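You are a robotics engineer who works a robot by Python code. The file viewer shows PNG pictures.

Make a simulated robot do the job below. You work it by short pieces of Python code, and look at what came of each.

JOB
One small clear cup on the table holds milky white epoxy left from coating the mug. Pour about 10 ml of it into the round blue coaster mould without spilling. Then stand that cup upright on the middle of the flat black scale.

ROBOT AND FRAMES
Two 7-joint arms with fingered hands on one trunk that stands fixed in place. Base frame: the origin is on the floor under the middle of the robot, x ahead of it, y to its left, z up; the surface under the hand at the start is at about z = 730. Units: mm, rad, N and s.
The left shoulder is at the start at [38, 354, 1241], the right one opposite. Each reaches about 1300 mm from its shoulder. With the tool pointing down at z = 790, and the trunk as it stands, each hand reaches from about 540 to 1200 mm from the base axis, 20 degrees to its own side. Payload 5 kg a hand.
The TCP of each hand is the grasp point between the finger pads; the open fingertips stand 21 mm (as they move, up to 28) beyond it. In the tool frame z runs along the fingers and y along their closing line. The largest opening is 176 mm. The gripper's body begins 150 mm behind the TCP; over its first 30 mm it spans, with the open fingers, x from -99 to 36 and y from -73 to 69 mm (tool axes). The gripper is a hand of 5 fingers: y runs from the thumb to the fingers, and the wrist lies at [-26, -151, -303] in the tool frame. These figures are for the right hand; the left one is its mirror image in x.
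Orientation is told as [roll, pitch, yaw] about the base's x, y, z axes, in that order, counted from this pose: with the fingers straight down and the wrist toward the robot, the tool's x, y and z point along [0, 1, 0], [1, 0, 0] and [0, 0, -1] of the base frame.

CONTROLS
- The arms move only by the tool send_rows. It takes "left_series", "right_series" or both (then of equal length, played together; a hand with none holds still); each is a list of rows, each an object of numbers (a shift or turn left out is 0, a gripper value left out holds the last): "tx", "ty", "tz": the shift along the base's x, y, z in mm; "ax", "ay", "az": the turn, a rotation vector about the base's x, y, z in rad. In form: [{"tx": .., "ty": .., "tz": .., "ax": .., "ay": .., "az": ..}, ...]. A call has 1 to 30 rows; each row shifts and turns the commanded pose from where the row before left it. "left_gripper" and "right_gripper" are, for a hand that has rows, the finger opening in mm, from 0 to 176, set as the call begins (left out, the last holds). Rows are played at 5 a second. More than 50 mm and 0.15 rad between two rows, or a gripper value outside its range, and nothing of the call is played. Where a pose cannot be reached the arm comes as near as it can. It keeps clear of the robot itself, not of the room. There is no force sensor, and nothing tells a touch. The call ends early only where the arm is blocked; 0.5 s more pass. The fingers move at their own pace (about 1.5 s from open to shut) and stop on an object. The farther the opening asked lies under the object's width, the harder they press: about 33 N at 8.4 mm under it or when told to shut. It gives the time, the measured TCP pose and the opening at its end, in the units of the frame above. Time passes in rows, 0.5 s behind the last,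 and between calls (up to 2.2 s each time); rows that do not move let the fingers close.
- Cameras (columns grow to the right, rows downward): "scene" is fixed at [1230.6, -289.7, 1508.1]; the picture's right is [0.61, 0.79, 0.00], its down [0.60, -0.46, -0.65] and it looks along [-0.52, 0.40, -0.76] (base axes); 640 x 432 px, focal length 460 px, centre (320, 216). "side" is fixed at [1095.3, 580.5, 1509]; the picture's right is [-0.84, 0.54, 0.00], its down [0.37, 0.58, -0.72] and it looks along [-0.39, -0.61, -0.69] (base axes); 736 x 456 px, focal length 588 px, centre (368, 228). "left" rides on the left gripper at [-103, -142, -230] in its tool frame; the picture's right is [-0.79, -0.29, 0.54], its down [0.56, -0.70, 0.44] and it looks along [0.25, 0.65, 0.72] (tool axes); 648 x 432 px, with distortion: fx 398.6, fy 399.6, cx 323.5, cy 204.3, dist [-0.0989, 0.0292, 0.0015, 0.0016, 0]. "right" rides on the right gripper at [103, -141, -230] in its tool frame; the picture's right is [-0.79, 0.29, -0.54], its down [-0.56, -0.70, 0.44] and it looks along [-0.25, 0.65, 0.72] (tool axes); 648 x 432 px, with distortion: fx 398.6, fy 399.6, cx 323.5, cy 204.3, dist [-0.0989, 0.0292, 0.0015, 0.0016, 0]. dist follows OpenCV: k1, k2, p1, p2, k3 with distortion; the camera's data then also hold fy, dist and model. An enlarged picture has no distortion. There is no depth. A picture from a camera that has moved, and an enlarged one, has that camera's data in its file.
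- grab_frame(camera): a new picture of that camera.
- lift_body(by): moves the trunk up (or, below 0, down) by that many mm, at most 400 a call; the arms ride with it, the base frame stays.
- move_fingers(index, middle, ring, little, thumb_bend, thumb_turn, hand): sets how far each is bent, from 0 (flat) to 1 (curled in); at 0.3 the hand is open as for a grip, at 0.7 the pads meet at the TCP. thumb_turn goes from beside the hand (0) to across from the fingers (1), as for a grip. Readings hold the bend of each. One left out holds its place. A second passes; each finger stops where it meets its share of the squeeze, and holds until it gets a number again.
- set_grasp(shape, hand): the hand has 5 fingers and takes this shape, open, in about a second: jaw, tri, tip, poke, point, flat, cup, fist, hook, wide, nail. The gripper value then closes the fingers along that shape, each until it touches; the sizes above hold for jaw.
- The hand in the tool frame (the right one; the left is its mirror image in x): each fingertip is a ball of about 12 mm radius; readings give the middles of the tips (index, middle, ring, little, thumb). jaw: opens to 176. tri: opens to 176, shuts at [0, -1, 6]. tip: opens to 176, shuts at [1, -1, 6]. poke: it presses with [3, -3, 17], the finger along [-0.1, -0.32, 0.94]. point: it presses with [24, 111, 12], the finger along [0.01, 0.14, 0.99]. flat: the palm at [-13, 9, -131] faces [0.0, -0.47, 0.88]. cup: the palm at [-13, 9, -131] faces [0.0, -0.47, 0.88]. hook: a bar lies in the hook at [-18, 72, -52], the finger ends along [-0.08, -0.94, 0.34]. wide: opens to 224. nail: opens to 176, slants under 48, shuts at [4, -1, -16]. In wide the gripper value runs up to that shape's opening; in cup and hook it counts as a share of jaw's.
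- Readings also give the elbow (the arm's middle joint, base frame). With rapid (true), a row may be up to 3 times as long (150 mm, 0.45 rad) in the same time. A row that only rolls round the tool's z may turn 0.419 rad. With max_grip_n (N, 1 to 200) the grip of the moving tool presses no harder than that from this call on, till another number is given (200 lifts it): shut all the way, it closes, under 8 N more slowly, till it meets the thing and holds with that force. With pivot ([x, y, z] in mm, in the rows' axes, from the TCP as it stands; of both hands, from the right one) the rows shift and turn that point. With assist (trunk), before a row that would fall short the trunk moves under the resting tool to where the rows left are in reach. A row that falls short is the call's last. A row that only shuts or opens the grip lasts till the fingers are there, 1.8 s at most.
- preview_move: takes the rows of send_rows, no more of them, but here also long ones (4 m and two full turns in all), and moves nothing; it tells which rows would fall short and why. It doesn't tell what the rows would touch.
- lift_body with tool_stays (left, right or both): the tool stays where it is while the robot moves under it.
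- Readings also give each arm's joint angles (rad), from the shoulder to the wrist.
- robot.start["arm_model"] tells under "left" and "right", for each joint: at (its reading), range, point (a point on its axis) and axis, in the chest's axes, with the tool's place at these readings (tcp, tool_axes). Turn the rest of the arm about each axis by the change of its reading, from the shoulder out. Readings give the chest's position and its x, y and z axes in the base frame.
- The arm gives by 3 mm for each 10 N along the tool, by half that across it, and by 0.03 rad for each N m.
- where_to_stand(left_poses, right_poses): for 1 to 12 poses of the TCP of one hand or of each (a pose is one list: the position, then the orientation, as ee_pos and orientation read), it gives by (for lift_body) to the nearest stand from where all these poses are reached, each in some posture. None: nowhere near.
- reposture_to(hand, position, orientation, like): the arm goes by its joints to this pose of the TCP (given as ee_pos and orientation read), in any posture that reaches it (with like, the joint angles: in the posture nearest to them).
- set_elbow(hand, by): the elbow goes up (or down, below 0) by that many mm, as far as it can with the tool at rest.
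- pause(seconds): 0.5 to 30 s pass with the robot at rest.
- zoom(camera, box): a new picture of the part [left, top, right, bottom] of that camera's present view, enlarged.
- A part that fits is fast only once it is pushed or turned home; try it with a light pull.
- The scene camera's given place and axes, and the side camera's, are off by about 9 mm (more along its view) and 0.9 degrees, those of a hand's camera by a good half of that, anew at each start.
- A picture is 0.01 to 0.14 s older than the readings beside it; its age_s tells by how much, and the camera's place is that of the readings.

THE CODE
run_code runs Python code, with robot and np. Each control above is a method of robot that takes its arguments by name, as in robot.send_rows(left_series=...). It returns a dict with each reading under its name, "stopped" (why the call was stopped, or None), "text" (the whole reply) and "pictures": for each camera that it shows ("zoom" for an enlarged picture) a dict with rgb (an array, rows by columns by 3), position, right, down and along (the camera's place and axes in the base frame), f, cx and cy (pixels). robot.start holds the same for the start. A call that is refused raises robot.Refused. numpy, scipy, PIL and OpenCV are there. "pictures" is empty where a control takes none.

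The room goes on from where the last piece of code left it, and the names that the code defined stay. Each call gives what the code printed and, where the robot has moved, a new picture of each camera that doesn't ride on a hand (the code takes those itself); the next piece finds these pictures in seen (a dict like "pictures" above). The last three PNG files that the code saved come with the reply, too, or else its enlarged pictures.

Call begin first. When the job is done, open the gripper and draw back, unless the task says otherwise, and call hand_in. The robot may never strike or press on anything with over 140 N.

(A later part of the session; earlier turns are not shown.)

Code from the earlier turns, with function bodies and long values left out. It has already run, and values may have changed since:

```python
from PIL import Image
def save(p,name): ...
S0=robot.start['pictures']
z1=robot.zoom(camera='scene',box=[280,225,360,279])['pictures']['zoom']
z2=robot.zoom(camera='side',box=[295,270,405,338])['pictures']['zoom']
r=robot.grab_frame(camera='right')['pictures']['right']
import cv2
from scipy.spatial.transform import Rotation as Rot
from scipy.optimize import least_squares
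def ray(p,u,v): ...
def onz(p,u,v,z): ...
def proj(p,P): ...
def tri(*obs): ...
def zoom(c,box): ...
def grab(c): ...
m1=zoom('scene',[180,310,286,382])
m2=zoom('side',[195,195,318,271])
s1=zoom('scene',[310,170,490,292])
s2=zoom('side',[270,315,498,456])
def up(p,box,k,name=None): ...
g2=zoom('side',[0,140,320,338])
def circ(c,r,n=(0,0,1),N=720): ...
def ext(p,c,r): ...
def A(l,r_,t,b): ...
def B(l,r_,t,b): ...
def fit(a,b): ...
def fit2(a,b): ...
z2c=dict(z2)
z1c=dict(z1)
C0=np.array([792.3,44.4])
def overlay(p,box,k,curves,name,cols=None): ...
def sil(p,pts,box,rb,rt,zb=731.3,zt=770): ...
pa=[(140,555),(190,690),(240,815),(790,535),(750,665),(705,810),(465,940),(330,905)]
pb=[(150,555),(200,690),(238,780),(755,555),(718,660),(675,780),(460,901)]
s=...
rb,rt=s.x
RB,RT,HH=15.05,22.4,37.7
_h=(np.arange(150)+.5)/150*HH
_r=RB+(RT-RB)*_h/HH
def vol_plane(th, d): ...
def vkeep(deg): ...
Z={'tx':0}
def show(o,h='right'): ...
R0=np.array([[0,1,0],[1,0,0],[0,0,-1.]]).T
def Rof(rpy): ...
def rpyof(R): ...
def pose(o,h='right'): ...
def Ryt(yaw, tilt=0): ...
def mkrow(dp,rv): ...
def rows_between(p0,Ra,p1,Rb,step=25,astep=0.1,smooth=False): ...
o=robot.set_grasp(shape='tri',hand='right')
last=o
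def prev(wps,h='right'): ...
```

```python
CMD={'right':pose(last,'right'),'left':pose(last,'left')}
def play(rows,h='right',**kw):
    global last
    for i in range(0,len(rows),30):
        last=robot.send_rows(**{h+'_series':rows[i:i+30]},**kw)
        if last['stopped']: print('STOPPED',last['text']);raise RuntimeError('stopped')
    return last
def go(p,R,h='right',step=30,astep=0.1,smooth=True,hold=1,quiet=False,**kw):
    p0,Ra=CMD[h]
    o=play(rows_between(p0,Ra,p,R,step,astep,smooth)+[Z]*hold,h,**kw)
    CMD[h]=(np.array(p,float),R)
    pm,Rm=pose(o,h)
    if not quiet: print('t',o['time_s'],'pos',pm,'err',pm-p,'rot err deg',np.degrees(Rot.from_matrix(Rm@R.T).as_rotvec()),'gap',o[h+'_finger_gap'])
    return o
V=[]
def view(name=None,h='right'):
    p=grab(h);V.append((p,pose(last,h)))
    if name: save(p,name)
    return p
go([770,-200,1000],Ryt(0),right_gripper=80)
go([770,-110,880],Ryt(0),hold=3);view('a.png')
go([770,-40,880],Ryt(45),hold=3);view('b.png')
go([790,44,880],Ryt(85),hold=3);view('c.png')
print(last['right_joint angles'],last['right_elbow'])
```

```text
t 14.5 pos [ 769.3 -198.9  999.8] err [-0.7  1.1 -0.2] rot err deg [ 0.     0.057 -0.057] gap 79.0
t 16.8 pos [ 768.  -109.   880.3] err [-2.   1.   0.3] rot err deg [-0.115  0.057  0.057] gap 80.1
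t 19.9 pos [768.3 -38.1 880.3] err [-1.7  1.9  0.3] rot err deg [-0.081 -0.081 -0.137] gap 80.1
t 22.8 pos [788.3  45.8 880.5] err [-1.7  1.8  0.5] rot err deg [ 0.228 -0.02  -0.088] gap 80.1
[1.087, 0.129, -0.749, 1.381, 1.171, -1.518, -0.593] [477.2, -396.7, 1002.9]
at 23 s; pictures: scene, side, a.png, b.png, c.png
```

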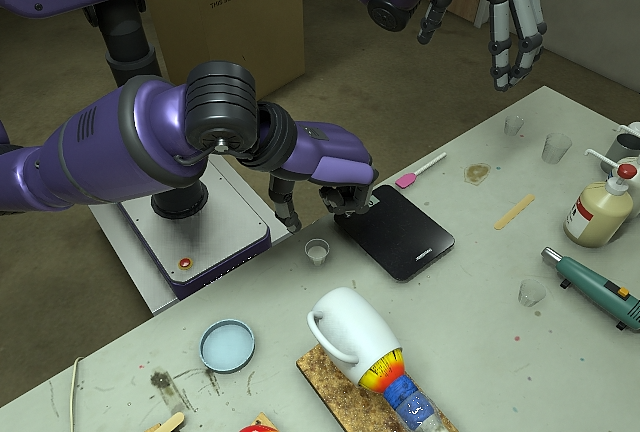

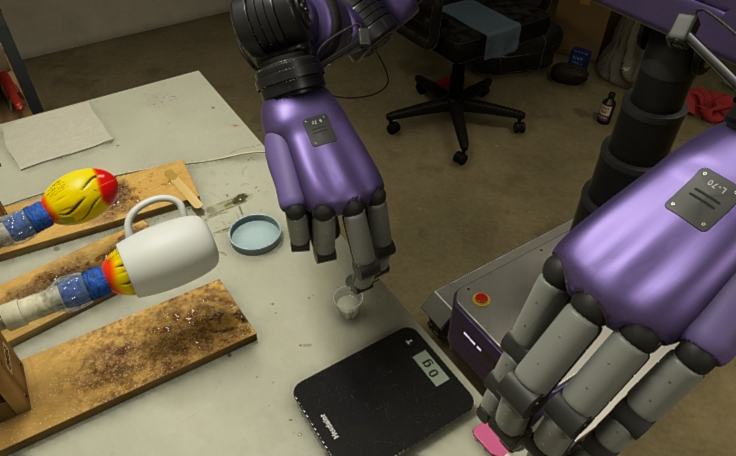

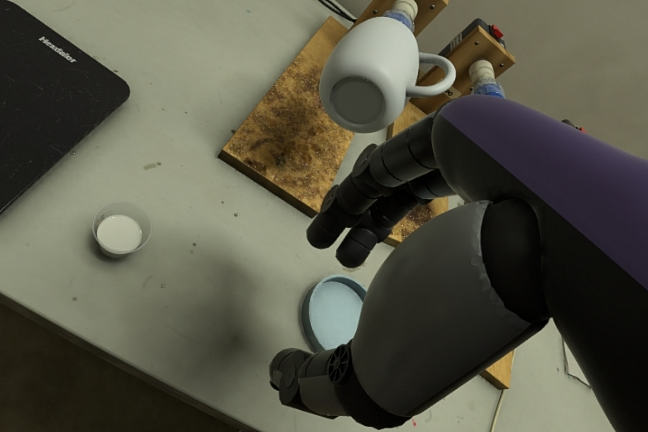

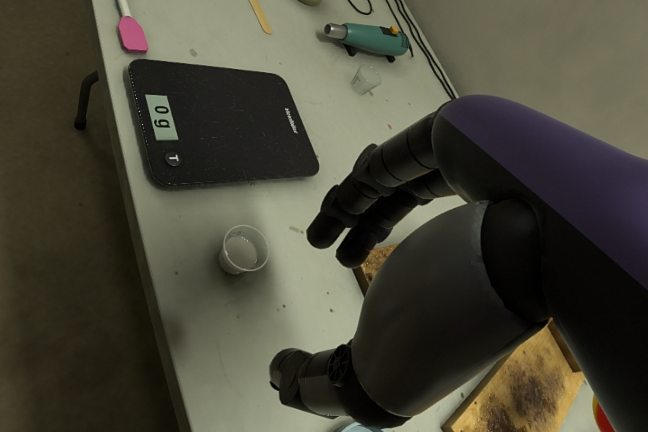

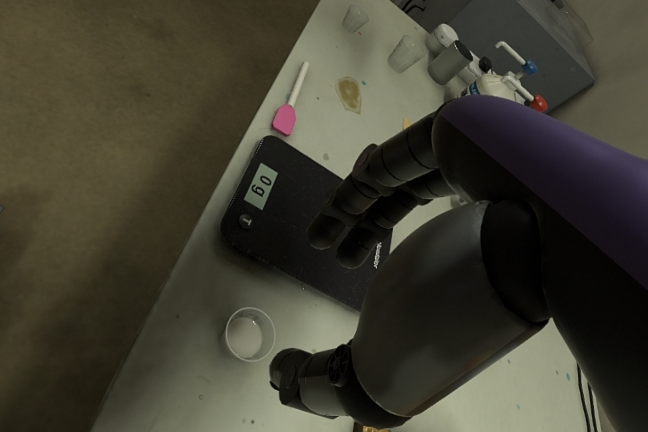

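```python
def grid(p,box,k):
    im=np.array(up(p,box,k))
    im=np.clip(im.astype(float)*1.4,0,255).astype('uint8')
    for u in range((box[0]//10+1)*10,box[2],10):
        cv2.line(im,((u-box[0])*k,0),((u-box[0])*k,6),(255,255,0),1)
        if u%20==0: cv2.putText(im,str(u),((u-box[0])*k-12,18),0,0.4,(255,255,0),1)
    for v in range((box[1]//10+1)*10,box[3],10):
        cv2.line(im,(0,(v-box[1])*k),(6,(v-box[1])*k),(255,255,0),1)
        if v%20==0: cv2.putText(im,str(v),(8,(v-box[1])*k+4),0,0.4,(255,255,0),1)
    return im
Image.fromarray(grid(V[0][0],(50,140,260,340),4)).save('a.png')
Image.fromarray(grid(V[1][0],(130,80,340,350),4)).save('b.png')
Image.fromarray(grid(V[2][0],(160,150,340,410),4)).save('c.png')
```

```text
at 23 s; pictures: a.png, b.png, c.png
```

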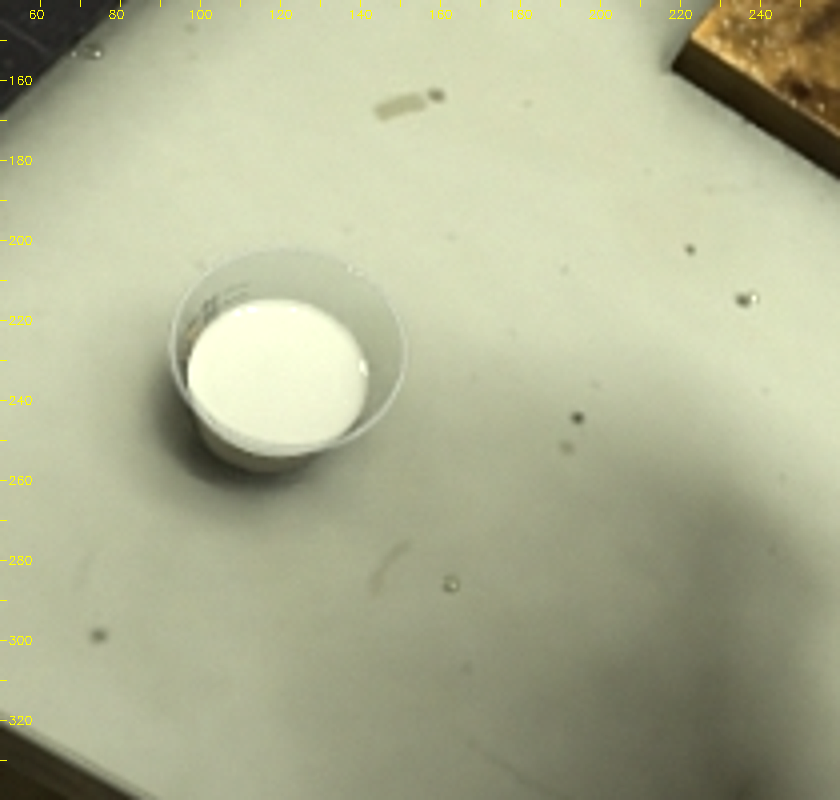

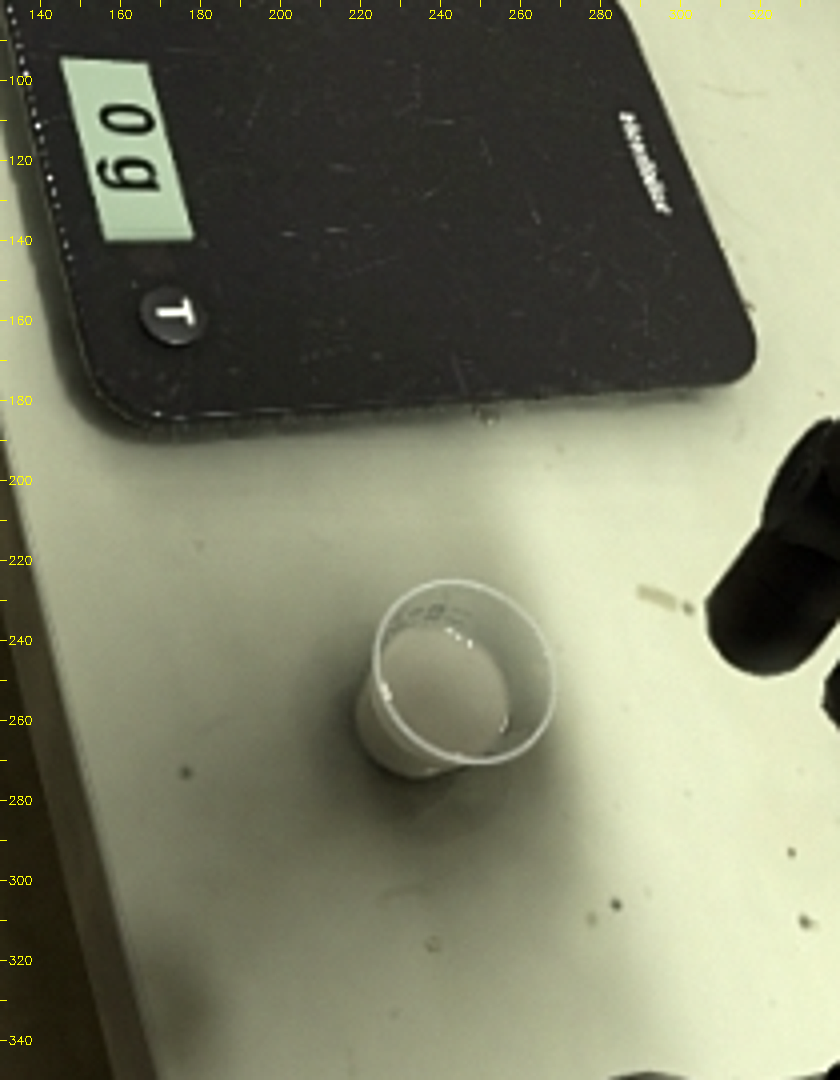

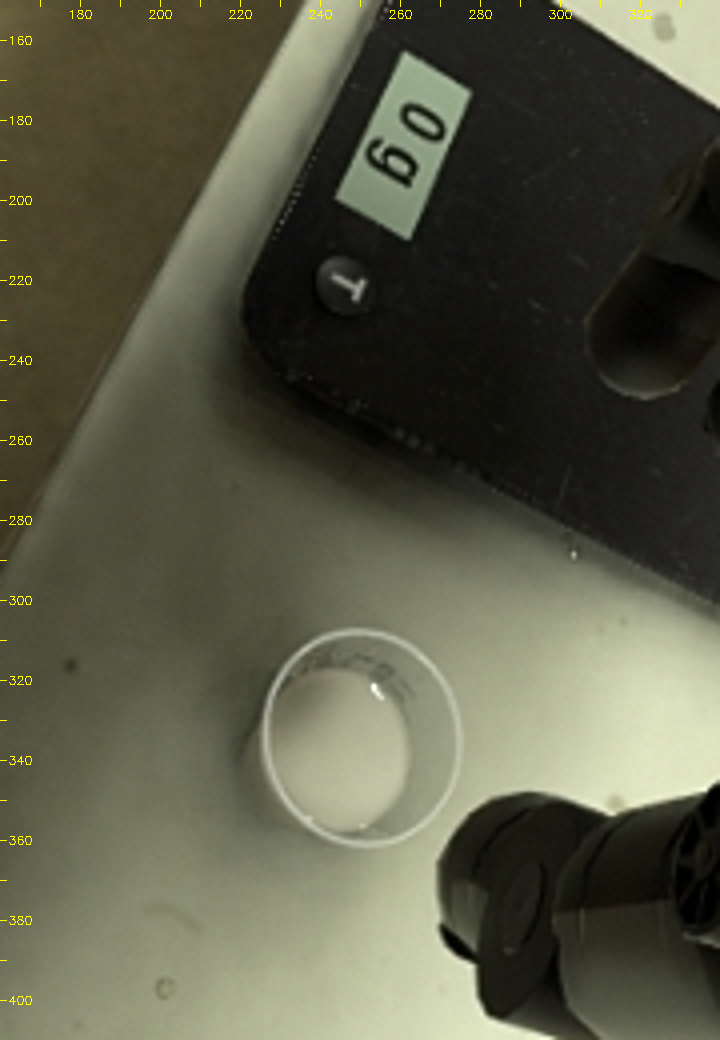

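```python
a_=lambda u,v:(V[0][0],'right',50+u/4,140+v/4)
b_=lambda u,v:(V[1][0],'right',130+u/4,80+v/4)
c_=lambda u,v:(V[2][0],'right',160+u/4,150+v/4)
OBS={
'rim':[a_(289,351),b_(464,671),c_(362,738),(z1,'scene',185+451/4,100+358/4),(z2,'side',240+462.5/4,95+356/4)],
'liq':[a_(278,375),(z1,'scene',185+454.5/4,100+513.5/4),(z2,'side',240+469/4,95+531.5/4)],
'spot':[a_(99,636),b_(186,773),c_(71,666),(z1,'scene',154,128.5),(z2,'side',561,175.5)],
'drop':[a_(451,584),b_(433,945),c_(165,988),(z1,'scene',88.5,357.5),(z2,'side',284.5,112)],
'spot2':[a_(577,418),b_(616,905),(z2,'side',94,187.5)],
'spot3':[a_(436,95),b_(688,608),(s2,'side',98.5,531-432),(s1,'scene',159,415.5)],
'T':[b_(174,314),c_(346,285),(s1,'scene',134,160),(s2,'side',450,520-432)],
'd1':[b_(60,58),c_(403,51),(s1,'scene',226,89),(s2,'side',580,640-432)],
'd2':[b_(148,63),c_(472,92),(s1,'scene',248,111),(s2,'side',538,663-432)],
'd3':[b_(194,238),c_(410,240),(s1,'scene',174,154),(s2,'side',461,568-432)],
'd4':[b_(105,241),c_(335,200),(s1,'scene',152,130),(s2,'side',500,546-432)],
'mould':[(r,'right',152,341.5),(m1,'scene',281,209),(m2,'side',358,219)],
'board':[a_(690,40),(r,'right',46.5,617-432),(g2,'side',590,880-432)],
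}
del OBS['board']
def corr(p,x):
    M=np.array([p['right'],p['down'],p['along']]).T
    U,_,Vt=np.linalg.svd(M);M=U@Vt
    q=dict(p);q['position']=np.array(p['position'])+M@x[:3]
    M2=M@Rot.from_rotvec(x[3:6]).as_matrix()
    q['right'],q['down'],q['along']=M2.T
    return q
cams=['right','scene','side']
def BA(OBS,cams):
    names=list(OBS)
    X0=np.array([tri(*[(p,u,v) for p,c,u,v in OBS[n]])[0] for n in names])
    nc=len(cams)
    def res(x,verbose=False):
        out=[];P=x[6*nc:].reshape(-1,3)
        for i,n in enumerate(names):
            e=[]
            for p,c,u,v in OBS[n]:
                k=cams.index(c);q=corr(p,x[6*k:6*k+6])
                dist=np.linalg.norm(P[i]-q['position'])
                d=(proj(q,P[i])[0]-[u,v])/p['f']*dist
                e.append(d);out+=list(d/(0.7 if c in('right','left') else 0.4))
            if verbose: print(n,P[i],np.round(np.linalg.norm(e,axis=1),1))
        for k,c in enumerate(cams):
            s=0.55 if c in('right','left') else 1
            out+=list(x[6*k:6*k+3]/(np.array([5,5,8])*s))+list(x[6*k+3:6*k+6]/(0.01*s))
        return np.array(out)
    s=least_squares(res,np.r_[np.zeros(6*nc),X0.ravel()],x_scale='jac');res(s.x,True)
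    cov=np.linalg.inv(s.jac.T@s.jac);print('sd first pt',np.sqrt(np.diag(cov))[6*nc:6*nc+3])
    return {c:s.x[6*k:6*k+6] for k,c in enumerate(cams)},dict(zip(names,s.x[6*nc:].reshape(-1,3)))
CAL,PT=BA(OBS,cams);print(CAL)
```

```text
rim [786.135  39.46  766.826] [0.9 1.  0.8 0.4 0.2]
liq [786.45   39.634 750.753] [0.2 0.2 0.1]
spot [725.308  38.444 730.256] [0.7 0.9 0.1 0.1 0.2]
drop [773.567 -17.827 730.081] [0.5 0.8 0.5 0.1 0.1]
spot2 [827.185 -22.021 730.431] [0.6 0.6 0. ]
spot3 [884.931  55.799 730.876] [0.6 0.8 0.2 0.2]
T [746.087 154.169 750.451] [0.6 0.2 0.3 0.2]
d1 [734.877 239.057 748.825] [0.6 1.  0.9 0.6]
d2 [758.238 237.762 749.232] [0.6 0.6 0.4 0.5]
d3 [757.132 177.925 749.259] [1.2 1.1 0.9 0.5]
d4 [734.12  178.564 749.553] [0.6 1.1 0.7 0.5]
mould [ 840.767 -204.815  745.617] [0.5 0.3 0.3]
sd first pt [0.537 0.538 3.332]
{'right': array([-1.105, -4.896,  3.472, -0.003,  0.   , -0.   ]), 'scene': array([-4.197, -2.846,  3.759, -0.004, -0.002,  0.006]), 'side': array([-2.62 , -0.811, 12.091,  0.003,  0.006,  0.003])}
at 23 s; pictures: none, as the robot has not moved
```

```python
def cz(c,box): return corr(zoom(c,box),CAL[c])
def cgrab(c): return corr(grab(c),CAL[c])
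def look(c,P,half_mm,cal=True):
    # zoom about 3D point
    base={'scene':S0['scene'],'side':S0['side']}.get(c) or grab(c)
    if c in CAL: base=corr(base,CAL[c])
    q=dict(base);q['dist']=None
    u,v=proj(q,P)[0];H,W=base['rgb'].shape[:2]
    d=(np.array(P)-base['position'])@base['along']
    hh=max(half_mm*base['f']/d,H/12);hw=hh*W/H
    u=np.clip(u,hw,W-hw);v=np.clip(v,hh,H-hh)
    z=zoom(c,[u-hw,v-hh,u+hw,v+hh])
    return corr(z,CAL[c]) if c in CAL else z
def draw(p,curves=(),pts=(),gain=1.0,k=1):
    im=np.clip(p['rgb']*float(gain),0,255).astype('uint8')
    if k!=1: im=cv2.resize(im,None,fx=k,fy=k,interpolation=cv2.INTER_CUBIC)
    im=np.ascontiguousarray(im)
    cols=[(255,0,0),(0,255,0),(0,160,255),(255,255,0),(255,0,255),(0,255,255)]
    for i,c in enumerate(curves):
        q=proj(p,c)*k
        for u,v in q[::max(1,len(q)//60)]: cv2.circle(im,(int(u),int(v)),1,cols[i%6],-1)
    for P in pts:
        u,v=proj(p,P)[0]*k;cv2.drawMarker(im,(int(u),int(v)),(255,0,255),0,8)
    return im
def tips(o=None,h='right'):
    o=o or last;p,R=pose(o,h);return p+np.array(o[h+'_fingertips'])@R.T
def balls(p,idx=(0,1,4)):
    T=tips();return [circ(T[i],12,T[i]-p['position']) for i in idx]
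def mosaic(ims,name,cols=2):
    H=max(i.shape[0] for i in ims);W=max(i.shape[1] for i in ims);n=len(ims);rws=(n+cols-1)//cols
    M=np.zeros((H*rws,W*min(cols,n),3),'uint8')
    for k,i in enumerate(ims): M[(k//cols)*H:(k//cols)*H+i.shape[0],(k%cols)*W:(k%cols)*W+i.shape[1]]=i
    Image.fromarray(M).save(name)
CUP=np.array([786.3,39.5,730.2]);MOULD=np.array([840.8,-204.8,745.8])
YAW=85
G=CUP+[0,0,32]-1.5*Ryt(YAW)[:,1]
BIAS=np.array([-1.7,1.8,0.4])
go(G+[0,0,35]-BIAS,Ryt(YAW),hold=3,right_gripper=72)
ims=[]
for c in('right','scene','side'):
    p=look(c,CUP+[0,0,45],65);ims.append(draw(p,[circ(CUP+[0,0,37.5],24.2)]+balls(p),gain=1.3))
mosaic(ims,'a.png');show(last)
```

```text
t 24.5 pos [787.1  37.6 796.3] err [-0.769  1.394 -0.5  ] rot err deg [ 0.228 -0.02  -0.088] gap 71.3
None 24.5 [787.1, 37.6, 796.3] [0.0, -0.004, 1.482] gap 71.3 [0.54, 0.54, 0.95, 0.96, 0.54, 1.0] [[15.2, 47.5, 7.5], [-15.5, 48.9, 6.3], [-43.2, -12.1, -96.6], [-62.7, -14.6, -108.1], [-0.2, -50.5, 5.0]]
at 25 s; pictures: scene, side, a.png
```

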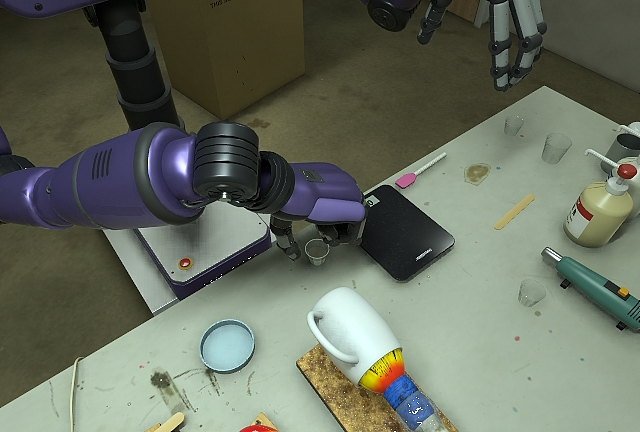

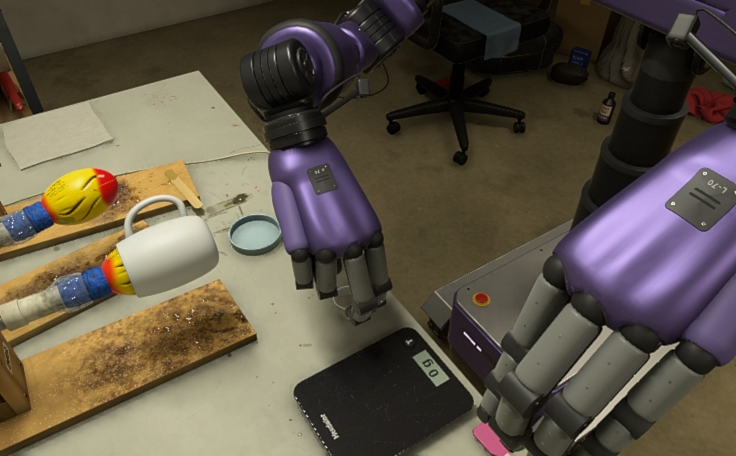

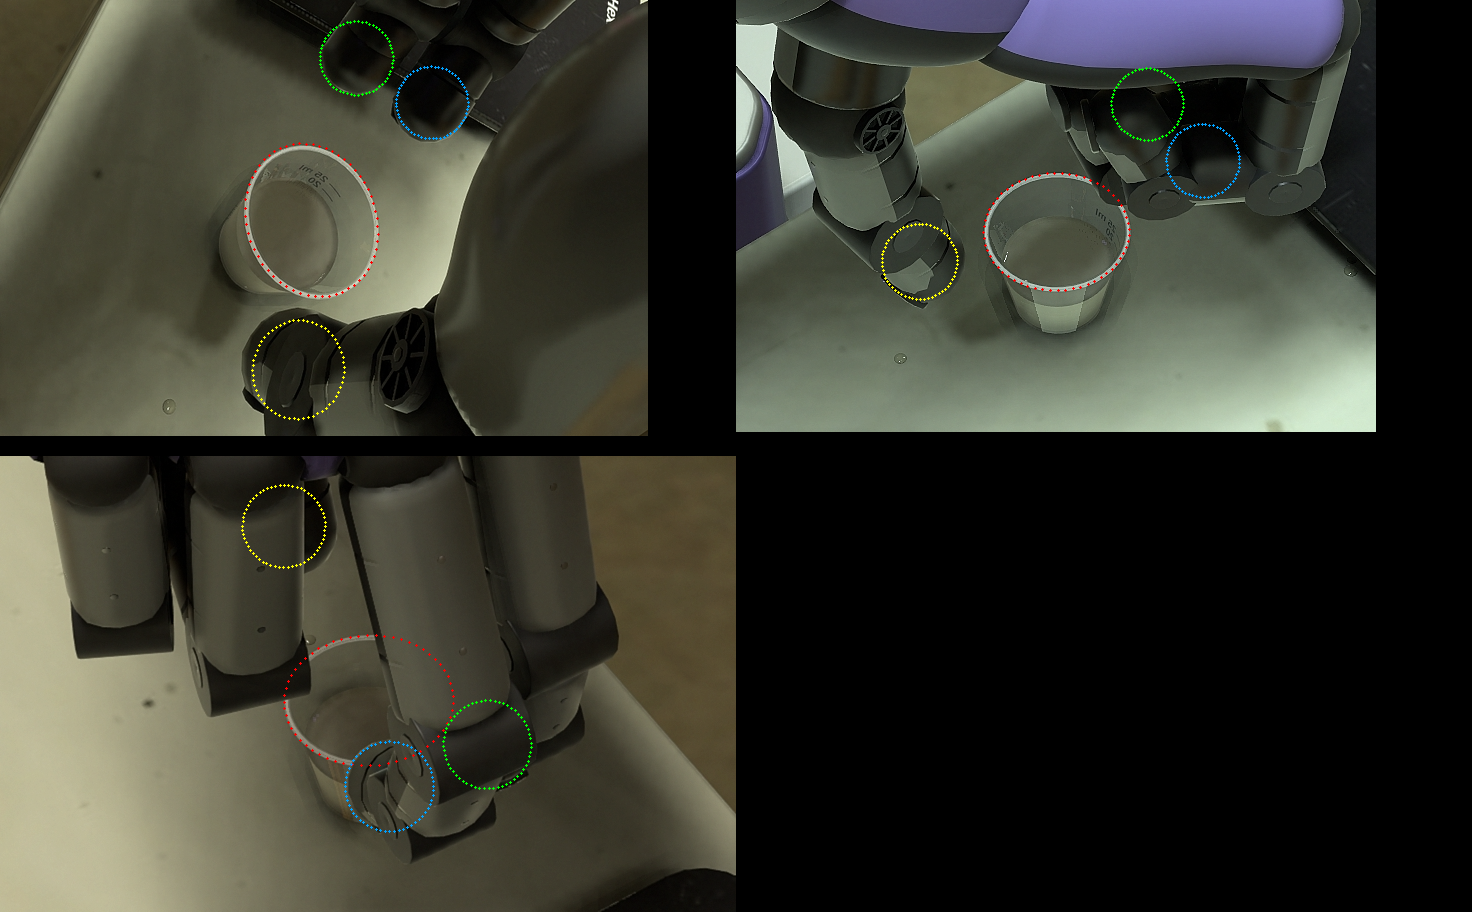

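```python
BIAS=np.array([-0.9,1.4,-0.3])
go(G-BIAS,Ryt(YAW),hold=3,step=10,right_gripper=64)
ims=[]
for c in('right','scene','side'):
    p=look(c,CUP+[0,0,25],55);ims.append(draw(p,[circ(CUP+[0,0,37.5],24.2)]+balls(p),gain=1.3))
mosaic(ims,'a.png');show(last);print(G,tips())
```

```text
t 26.4 pos [786.9  39.  762.9] err [-0.169  2.394  0.4  ] rot err deg [ 0.228 -0.02  -0.088] gap 62.2
None 26.4 [786.9, 39.0, 762.9] [0.0, -0.004, 1.482] gap 62.2 [0.55, 0.55, 0.95, 0.96, 0.56, 1.0] [[14.9, 44.2, 6.9], [-14.8, 43.9, 7.3], [-43.4, -13.2, -97.3], [-62.7, -14.6, -108.1], [0.3, -45.3, 5.2]]
[786.169  38.006 762.2  ] [[775.981  84.374 756.177]
 [805.537  81.443 755.776]
 [828.924  21.616 860.146]
 [848.02   18.467 870.941]
 [782.586  -6.074 757.519]]
at 26 s; pictures: scene, side, a.png
```

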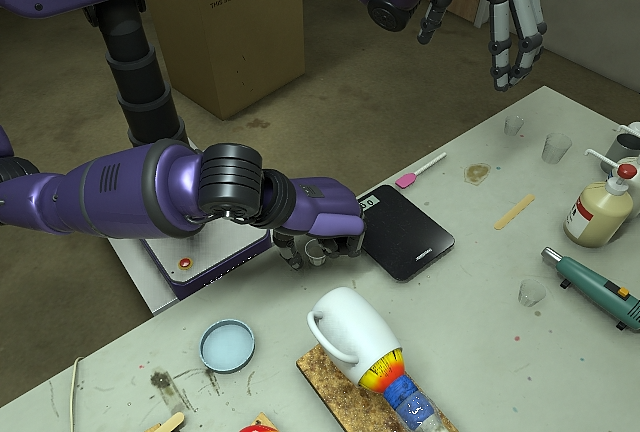

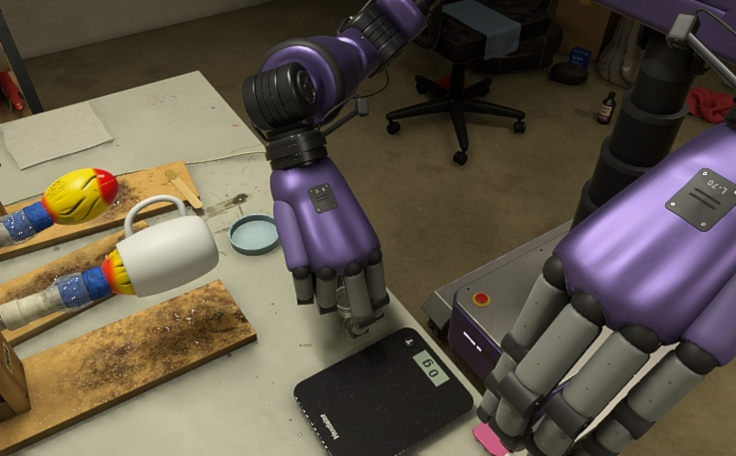

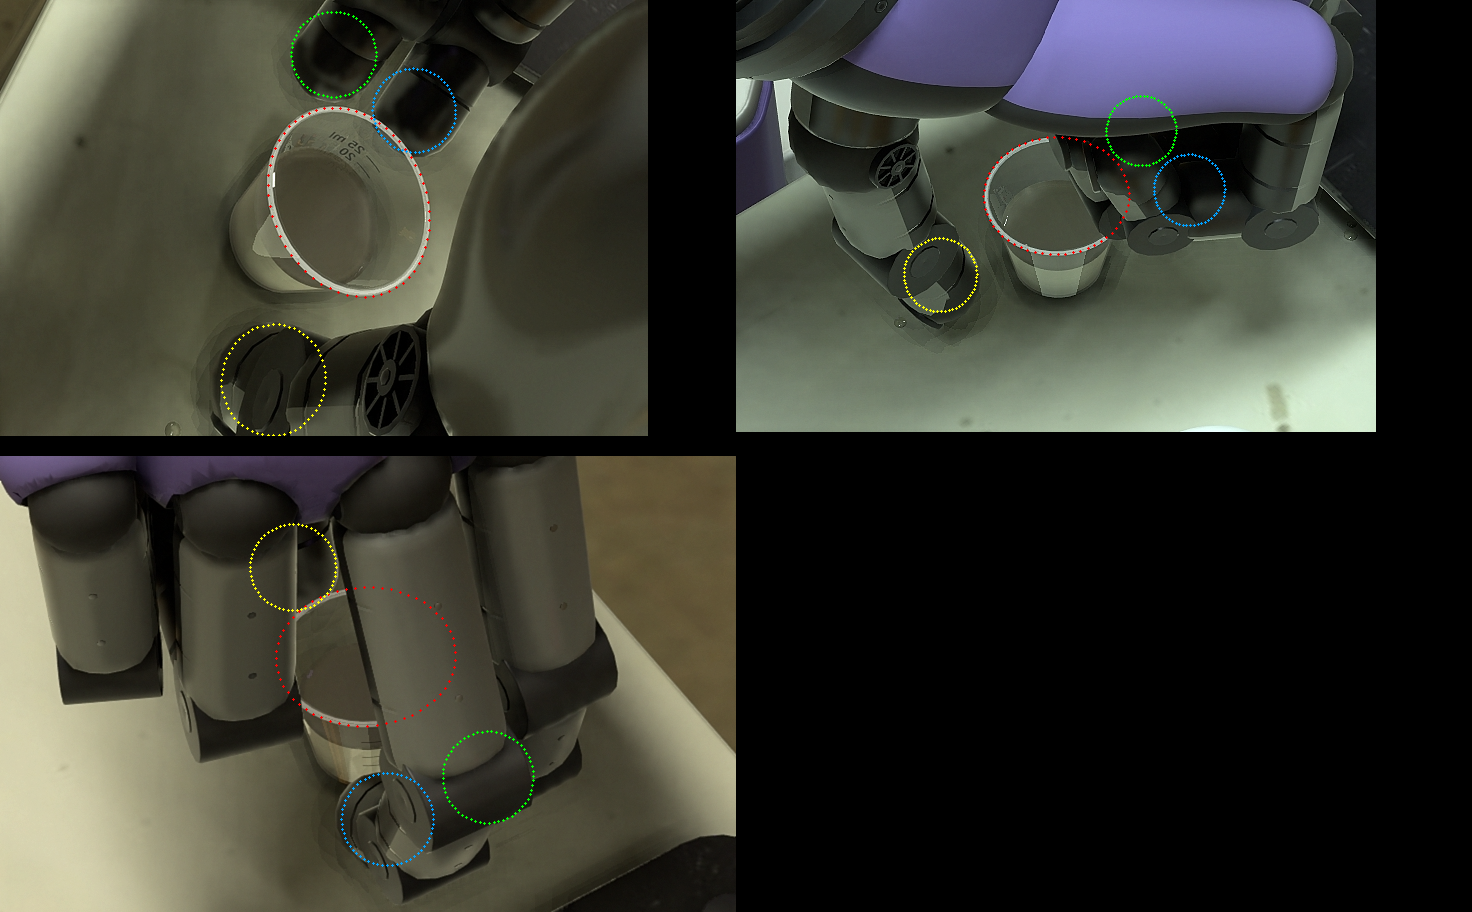

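```python
go(CMD['right'][0]+[-0.6,-1.0,-0.5],Ryt(YAW),hold=3,right_gripper=50,max_grip_n=5)
o=play([Z]*8,right_gripper=0,max_grip_n=5);show(o)
o=play([Z]*4);show(o)
ims=[]
for c in('right','scene','side'):
    p=look(c,CUP+[0,0,25],50);ims.append(draw(p,[circ(CUP+[0,0,37.5],24.2)]+balls(p),gain=1.3))
mosaic(ims,'a.png');print(tips())
```

```text
t 27.7 pos [785.1  37.1 761.1] err [-1.369  1.494 -0.9  ] rot err deg [ 0.228 -0.02  -0.088] gap 49.5
None 30.6 [785.1, 37.1, 761.2] [0.0, -0.004, 1.482] gap 35.1 [0.63, 0.63, 1.0, 1.0, 0.62, 1.0] [[14.8, 28.1, 7.0], [-14.9, 27.6, 6.8], [-44.0, -10.1, -110.8], [-64.5, -11.1, -120.8], [1.5, -31.0, 4.9]]
None 31.5 [785.1, 37.1, 761.1] [0.0, -0.004, 1.482] gap 35.0 [0.63, 0.63, 1.0, 1.0, 0.62, 1.0] [[14.8, 28.1, 7.0], [-14.5, 27.6, 6.7], [-44.0, -10.1, -110.8], [-65.2, -10.7, -120.1], [1.5, -31.0, 4.9]]
[[772.853  66.429 754.212]
 [801.993  63.332 754.51 ]
 [827.992  22.697 871.859]
 [849.052  20.182 881.156]
 [780.859   6.375 756.076]]
at 32 s; pictures: scene, side, a.png
```

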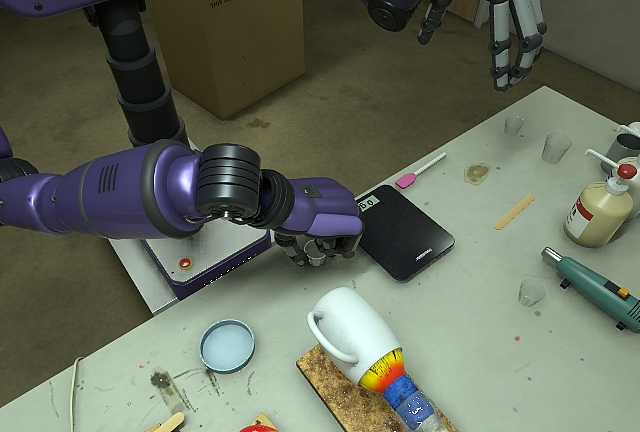

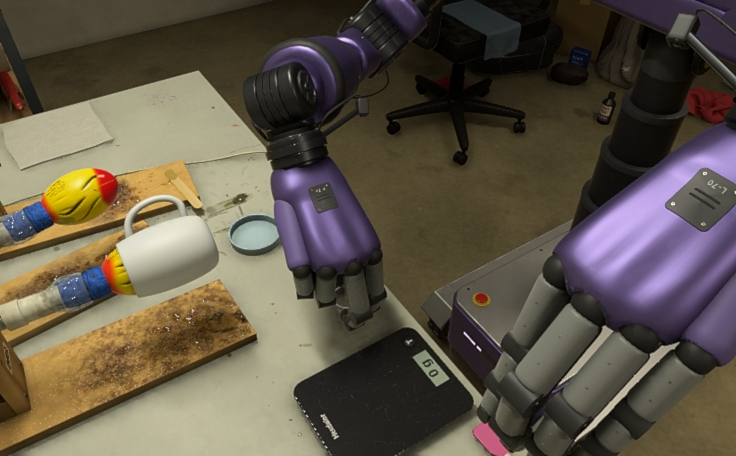

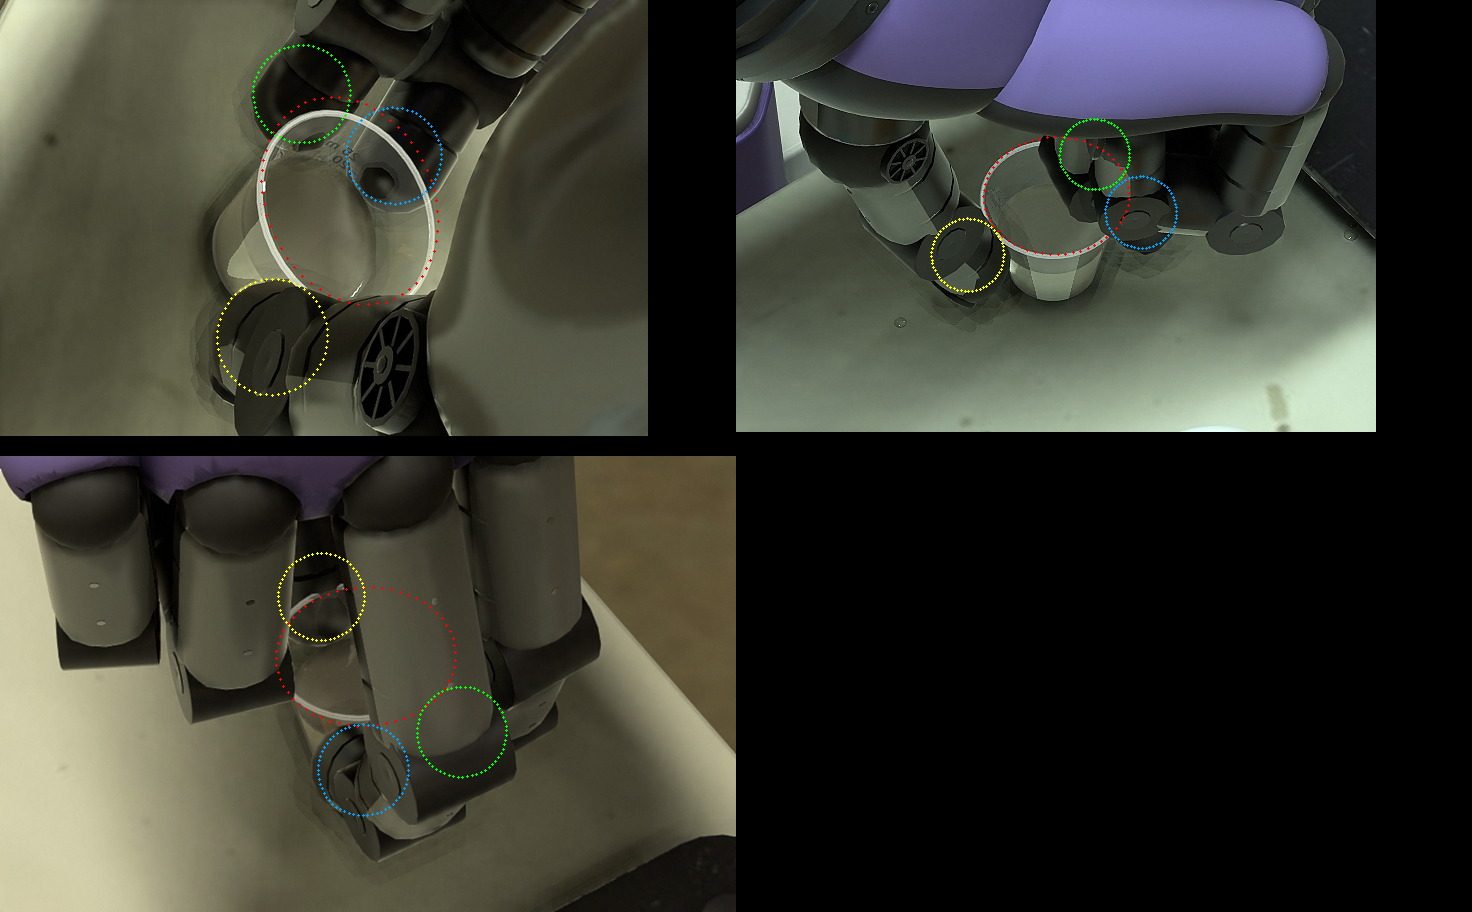

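```python
P0=CMD['right'][0].copy()
go(P0+[0,0,10],Ryt(YAW),step=3,hold=2)
go(P0+[0,0,50],Ryt(YAW),step=8,hold=4);show(last)
def tool2base(v,o=None):
    p,R=pose(o or last);return p+R@np.array(v,float)
HB=[216,236,396,356]
pr=cz('right',HB);ps=look('scene',tool2base([0,0,10]),45)
Image.fromarray(draw(pr,gain=1.6,k=2)).save('a.png');Image.fromarray(draw(ps,gain=1.4,k=2)).save('b.png')
print(proj(pr,tool2base([0,0,-6])),pr['rgb'].shape)
```

```text
t 33.0 pos [785.1  36.5 769.9] err [-1.369  0.894 -2.1  ] rot err deg [ 0.228 -0.02  -0.088] gap 34.9
t 35.5 pos [787.1  37.4 811.7] err [ 0.631  1.794 -0.3  ] rot err deg [ 0.228 -0.02  -0.088] gap 29.9
None 35.5 [787.1, 37.4, 811.7] [0.0, -0.004, 1.482] gap 29.9 [0.63, 0.63, 1.0, 1.0, 0.63, 1.0] [[14.7, 26.8, 7.1], [-14.4, 27.4, 6.9], [-43.6, -8.1, -112.1], [-65.9, -10.0, -121.1], [0.5, -31.3, 4.9]]
[[402.502 212.164]] (436, 648, 3)
at 36 s; pictures: scene, side, a.png, b.png
```

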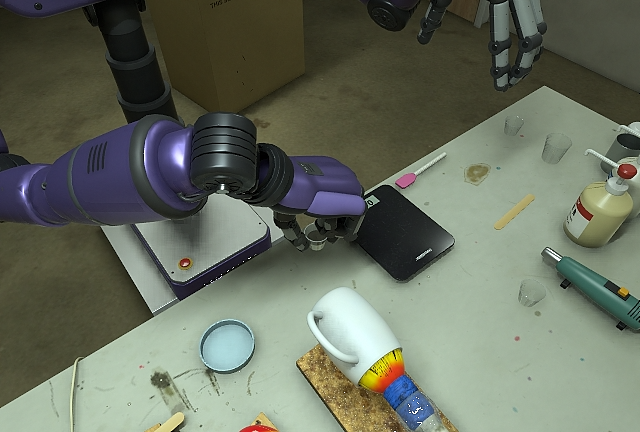

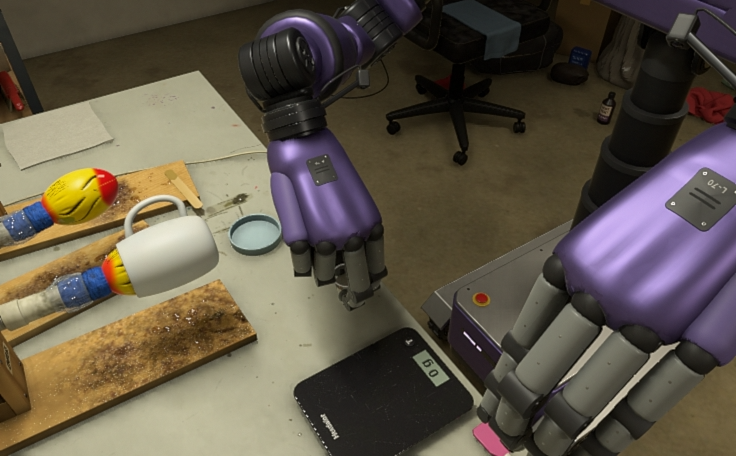

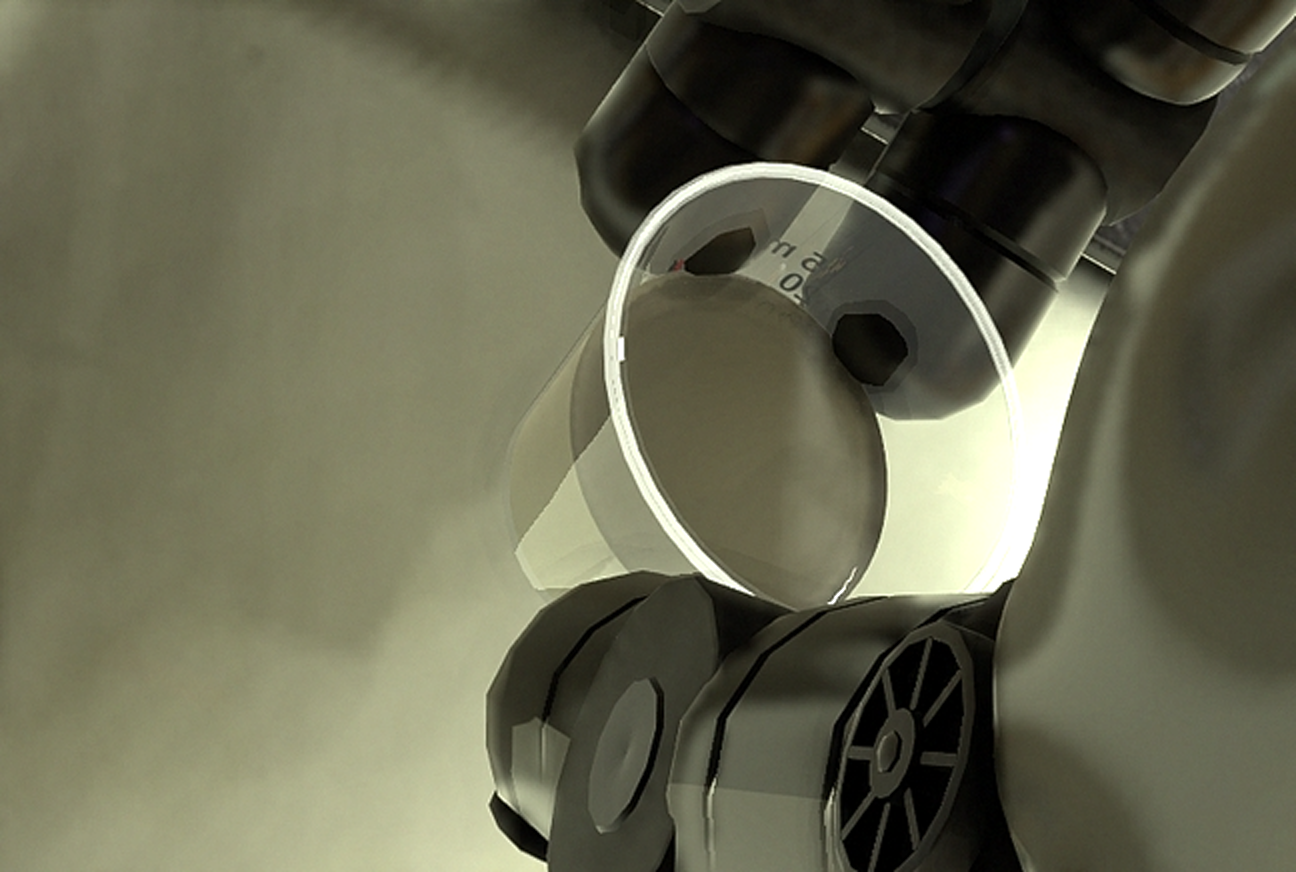

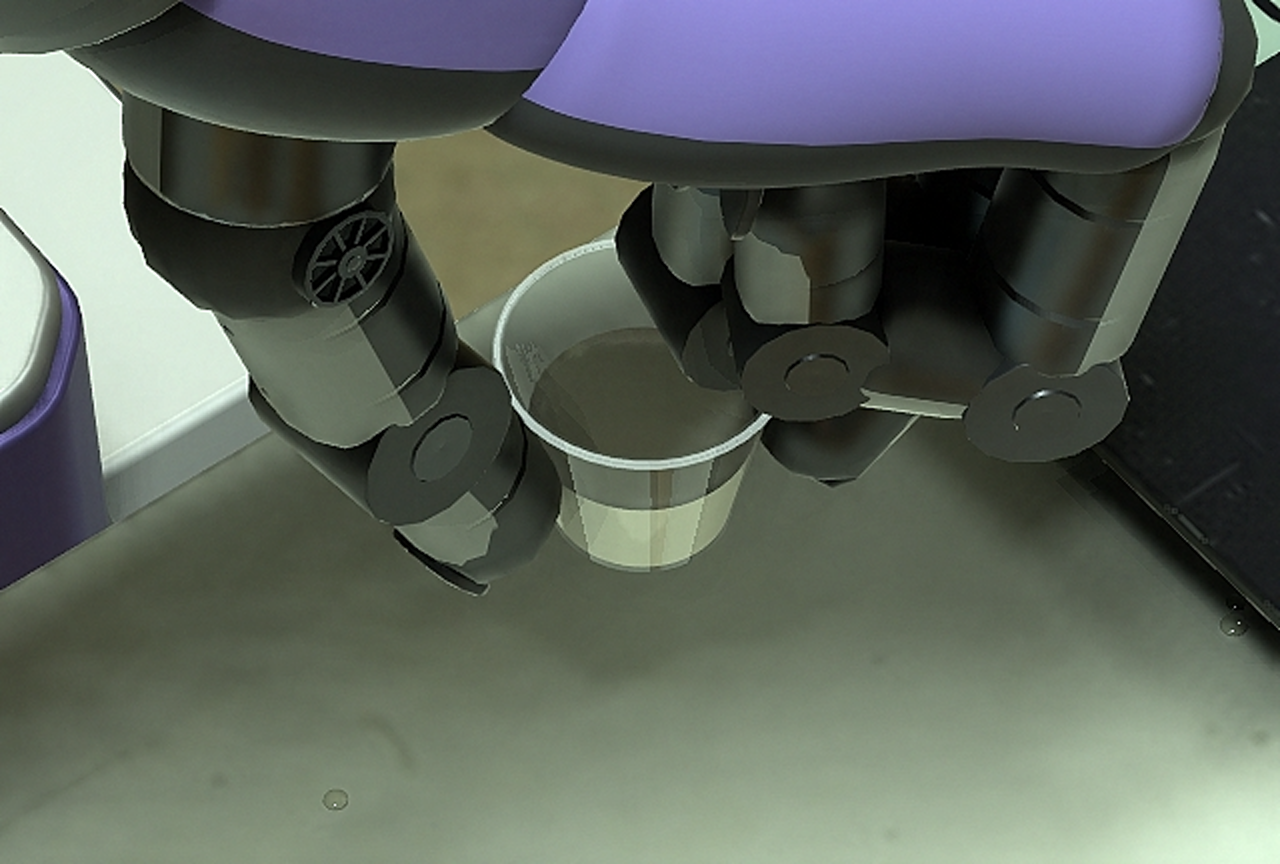

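```python
from scipy.spatial import cKDTree
RIMR=23.5;RIMH=37.2  # rim bead centre above inner floor
def cupframe(c,n):
    n=np.array(n,float);n/=np.linalg.norm(n);a=np.cross(n,[0.3,0.9,0.1]);a/=np.linalg.norm(a);return n,a,np.cross(n,a)
def liqcurve(c,n,zl,N=720):
    # c rim centre, n axis, zl: level height (base z)
    n,a,b=cupframe(c,n);t=np.linspace(0,2*np.pi,N,endpoint=False)
    e=np.outer(np.cos(t),a)+np.outer(np.sin(t),b);f=c-RIMH*n
    Pb=f+RB*e;Pt=f+HH*n+RT*e
    s=(zl-Pb[:,2])/(Pt[:,2]-Pb[:,2]);s=np.clip(s,0,1)
    return Pb+s[:,None]*(Pt-Pb)
def volume(c,n,zl):
    n=n/np.linalg.norm(n);f=c-RIMH*n;return vol_plane(np.arccos(np.clip(n[2],-1,1)),zl-f[2])
def cdist(p,curve,pts,k=2):
    q=proj(p,curve);pts=np.array(pts,float)/k
    d,i=cKDTree(q).query(pts);t=q[(i+1)%len(q)]-q[i-1];t/=np.linalg.norm(t,axis=1)[:,None]+1e-9
    e=pts-q[i];s=e[:,0]*t[:,1]-e[:,1]*t[:,0]
    return s/p['f']*np.linalg.norm(curve.mean(0)-p['position'])
def fitcup(rims,liqs,c0,n0,zl0,o=None):
    n0,a,b=cupframe(c0,n0)
    def un(x): 
        n=n0+x[3]*a+x[4]*b;return x[:3],n/np.linalg.norm(n),x[5]
    def res(x):
        c,n,zl=un(x)
        return np.concatenate([cdist(p,circ(c,RIMR,n),pts) for p,pts in rims]+[cdist(p,liqcurve(c,n,zl),pts) for p,pts in liqs]+[(c-c0)*0.02,[1e-3*(zl-zl0)]])
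    s=least_squares(res,np.r_[c0,0,0,zl0],diff_step=None,x_scale=[1,1,1,.03,.03,1]);c,n,zl=un(s.x)
    p,R=pose(o or last)
    print('rim',c,'axis',n,'tilt %.1f'%np.degrees(np.arccos(n[2])),'| in tool',R.T@(c-p),R.T@n,'| vol %.2f'%volume(c,n,zl),'rms %.2f'%np.sqrt(np.mean(s.fun**2)))
    return c,n,zl
ra=[(770,170),(700,188),(650,228),(620,290),(612,350),(622,430),(655,505),(700,565),(735,590),(850,190),(920,240),(975,310),(1005,380),(1020,460),(1012,545),(985,585)]
rs=[(610,243),(560,260),(515,300),(498,350),(512,400),(550,440),(600,460),(650,466),(710,453),(765,418)]
la=[(720,273),(660,277),(780,292),(830,335),(870,400),(887,470),(880,540),(850,595),(575,400),(572,440),(590,510),(620,565)]
ls=[(530,410),(560,357),(620,330),(650,327),(600,507),(650,510),(700,499)]
c0=tool2base([0,0,-6])
fitcup([(pr,ra)],[(pr,la)],c0,[0,0,1],c0[2]-16)
fitcup([(ps,rs)],[(ps,ls)],c0,[0,0,1],c0[2]-16)
c,n,zl=fitcup([(pr,ra),(ps,rs)],[(pr,la),(ps,ls)],c0,[0,0,1],c0[2]-16)
last=robot.pause(seconds=8);show(last)
pr2=cz('right',HB)
Image.fromarray(draw(pr2,[circ(c,RIMR,n),liqcurve(c,n,zl),circ(c-RIMH*n,RB,n)],gain=1.6,k=2)).save('a.png')
```

```text
rim [787.224  39.805 819.921] axis [-0.037  0.049  0.998] tilt 3.5 | in tool [ 0.09   2.439 -8.211] [ 0.041  0.049 -0.998] | vol 18.62 rms 0.23
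rim [784.577  41.016 816.964] axis [-0.006  0.02   1.   ] tilt 1.2 | in tool [ 2.834  3.399 -5.251] [ 0.008  0.023 -1.   ] | vol 18.11 rms 0.12
rim [786.983  39.313 820.616] axis [-0.021  0.036  0.999] tilt 2.4 | in tool [ 0.286  1.931 -8.909] [ 0.024  0.038 -0.999] | vol 18.60 rms 0.24
None 43.5 [787.1, 37.4, 811.6] [0.0, -0.004, 1.482] gap 30.3 [0.63, 0.63, 1.0, 1.0, 0.63, 1.0] [[15.1, 26.0, 7.2], [-14.4, 27.4, 6.9], [-43.6, -8.1, -112.1], [-65.9, -10.0, -121.1], [0.5, -31.3, 4.9]]
at 44 s; pictures: scene, side, a.png
```

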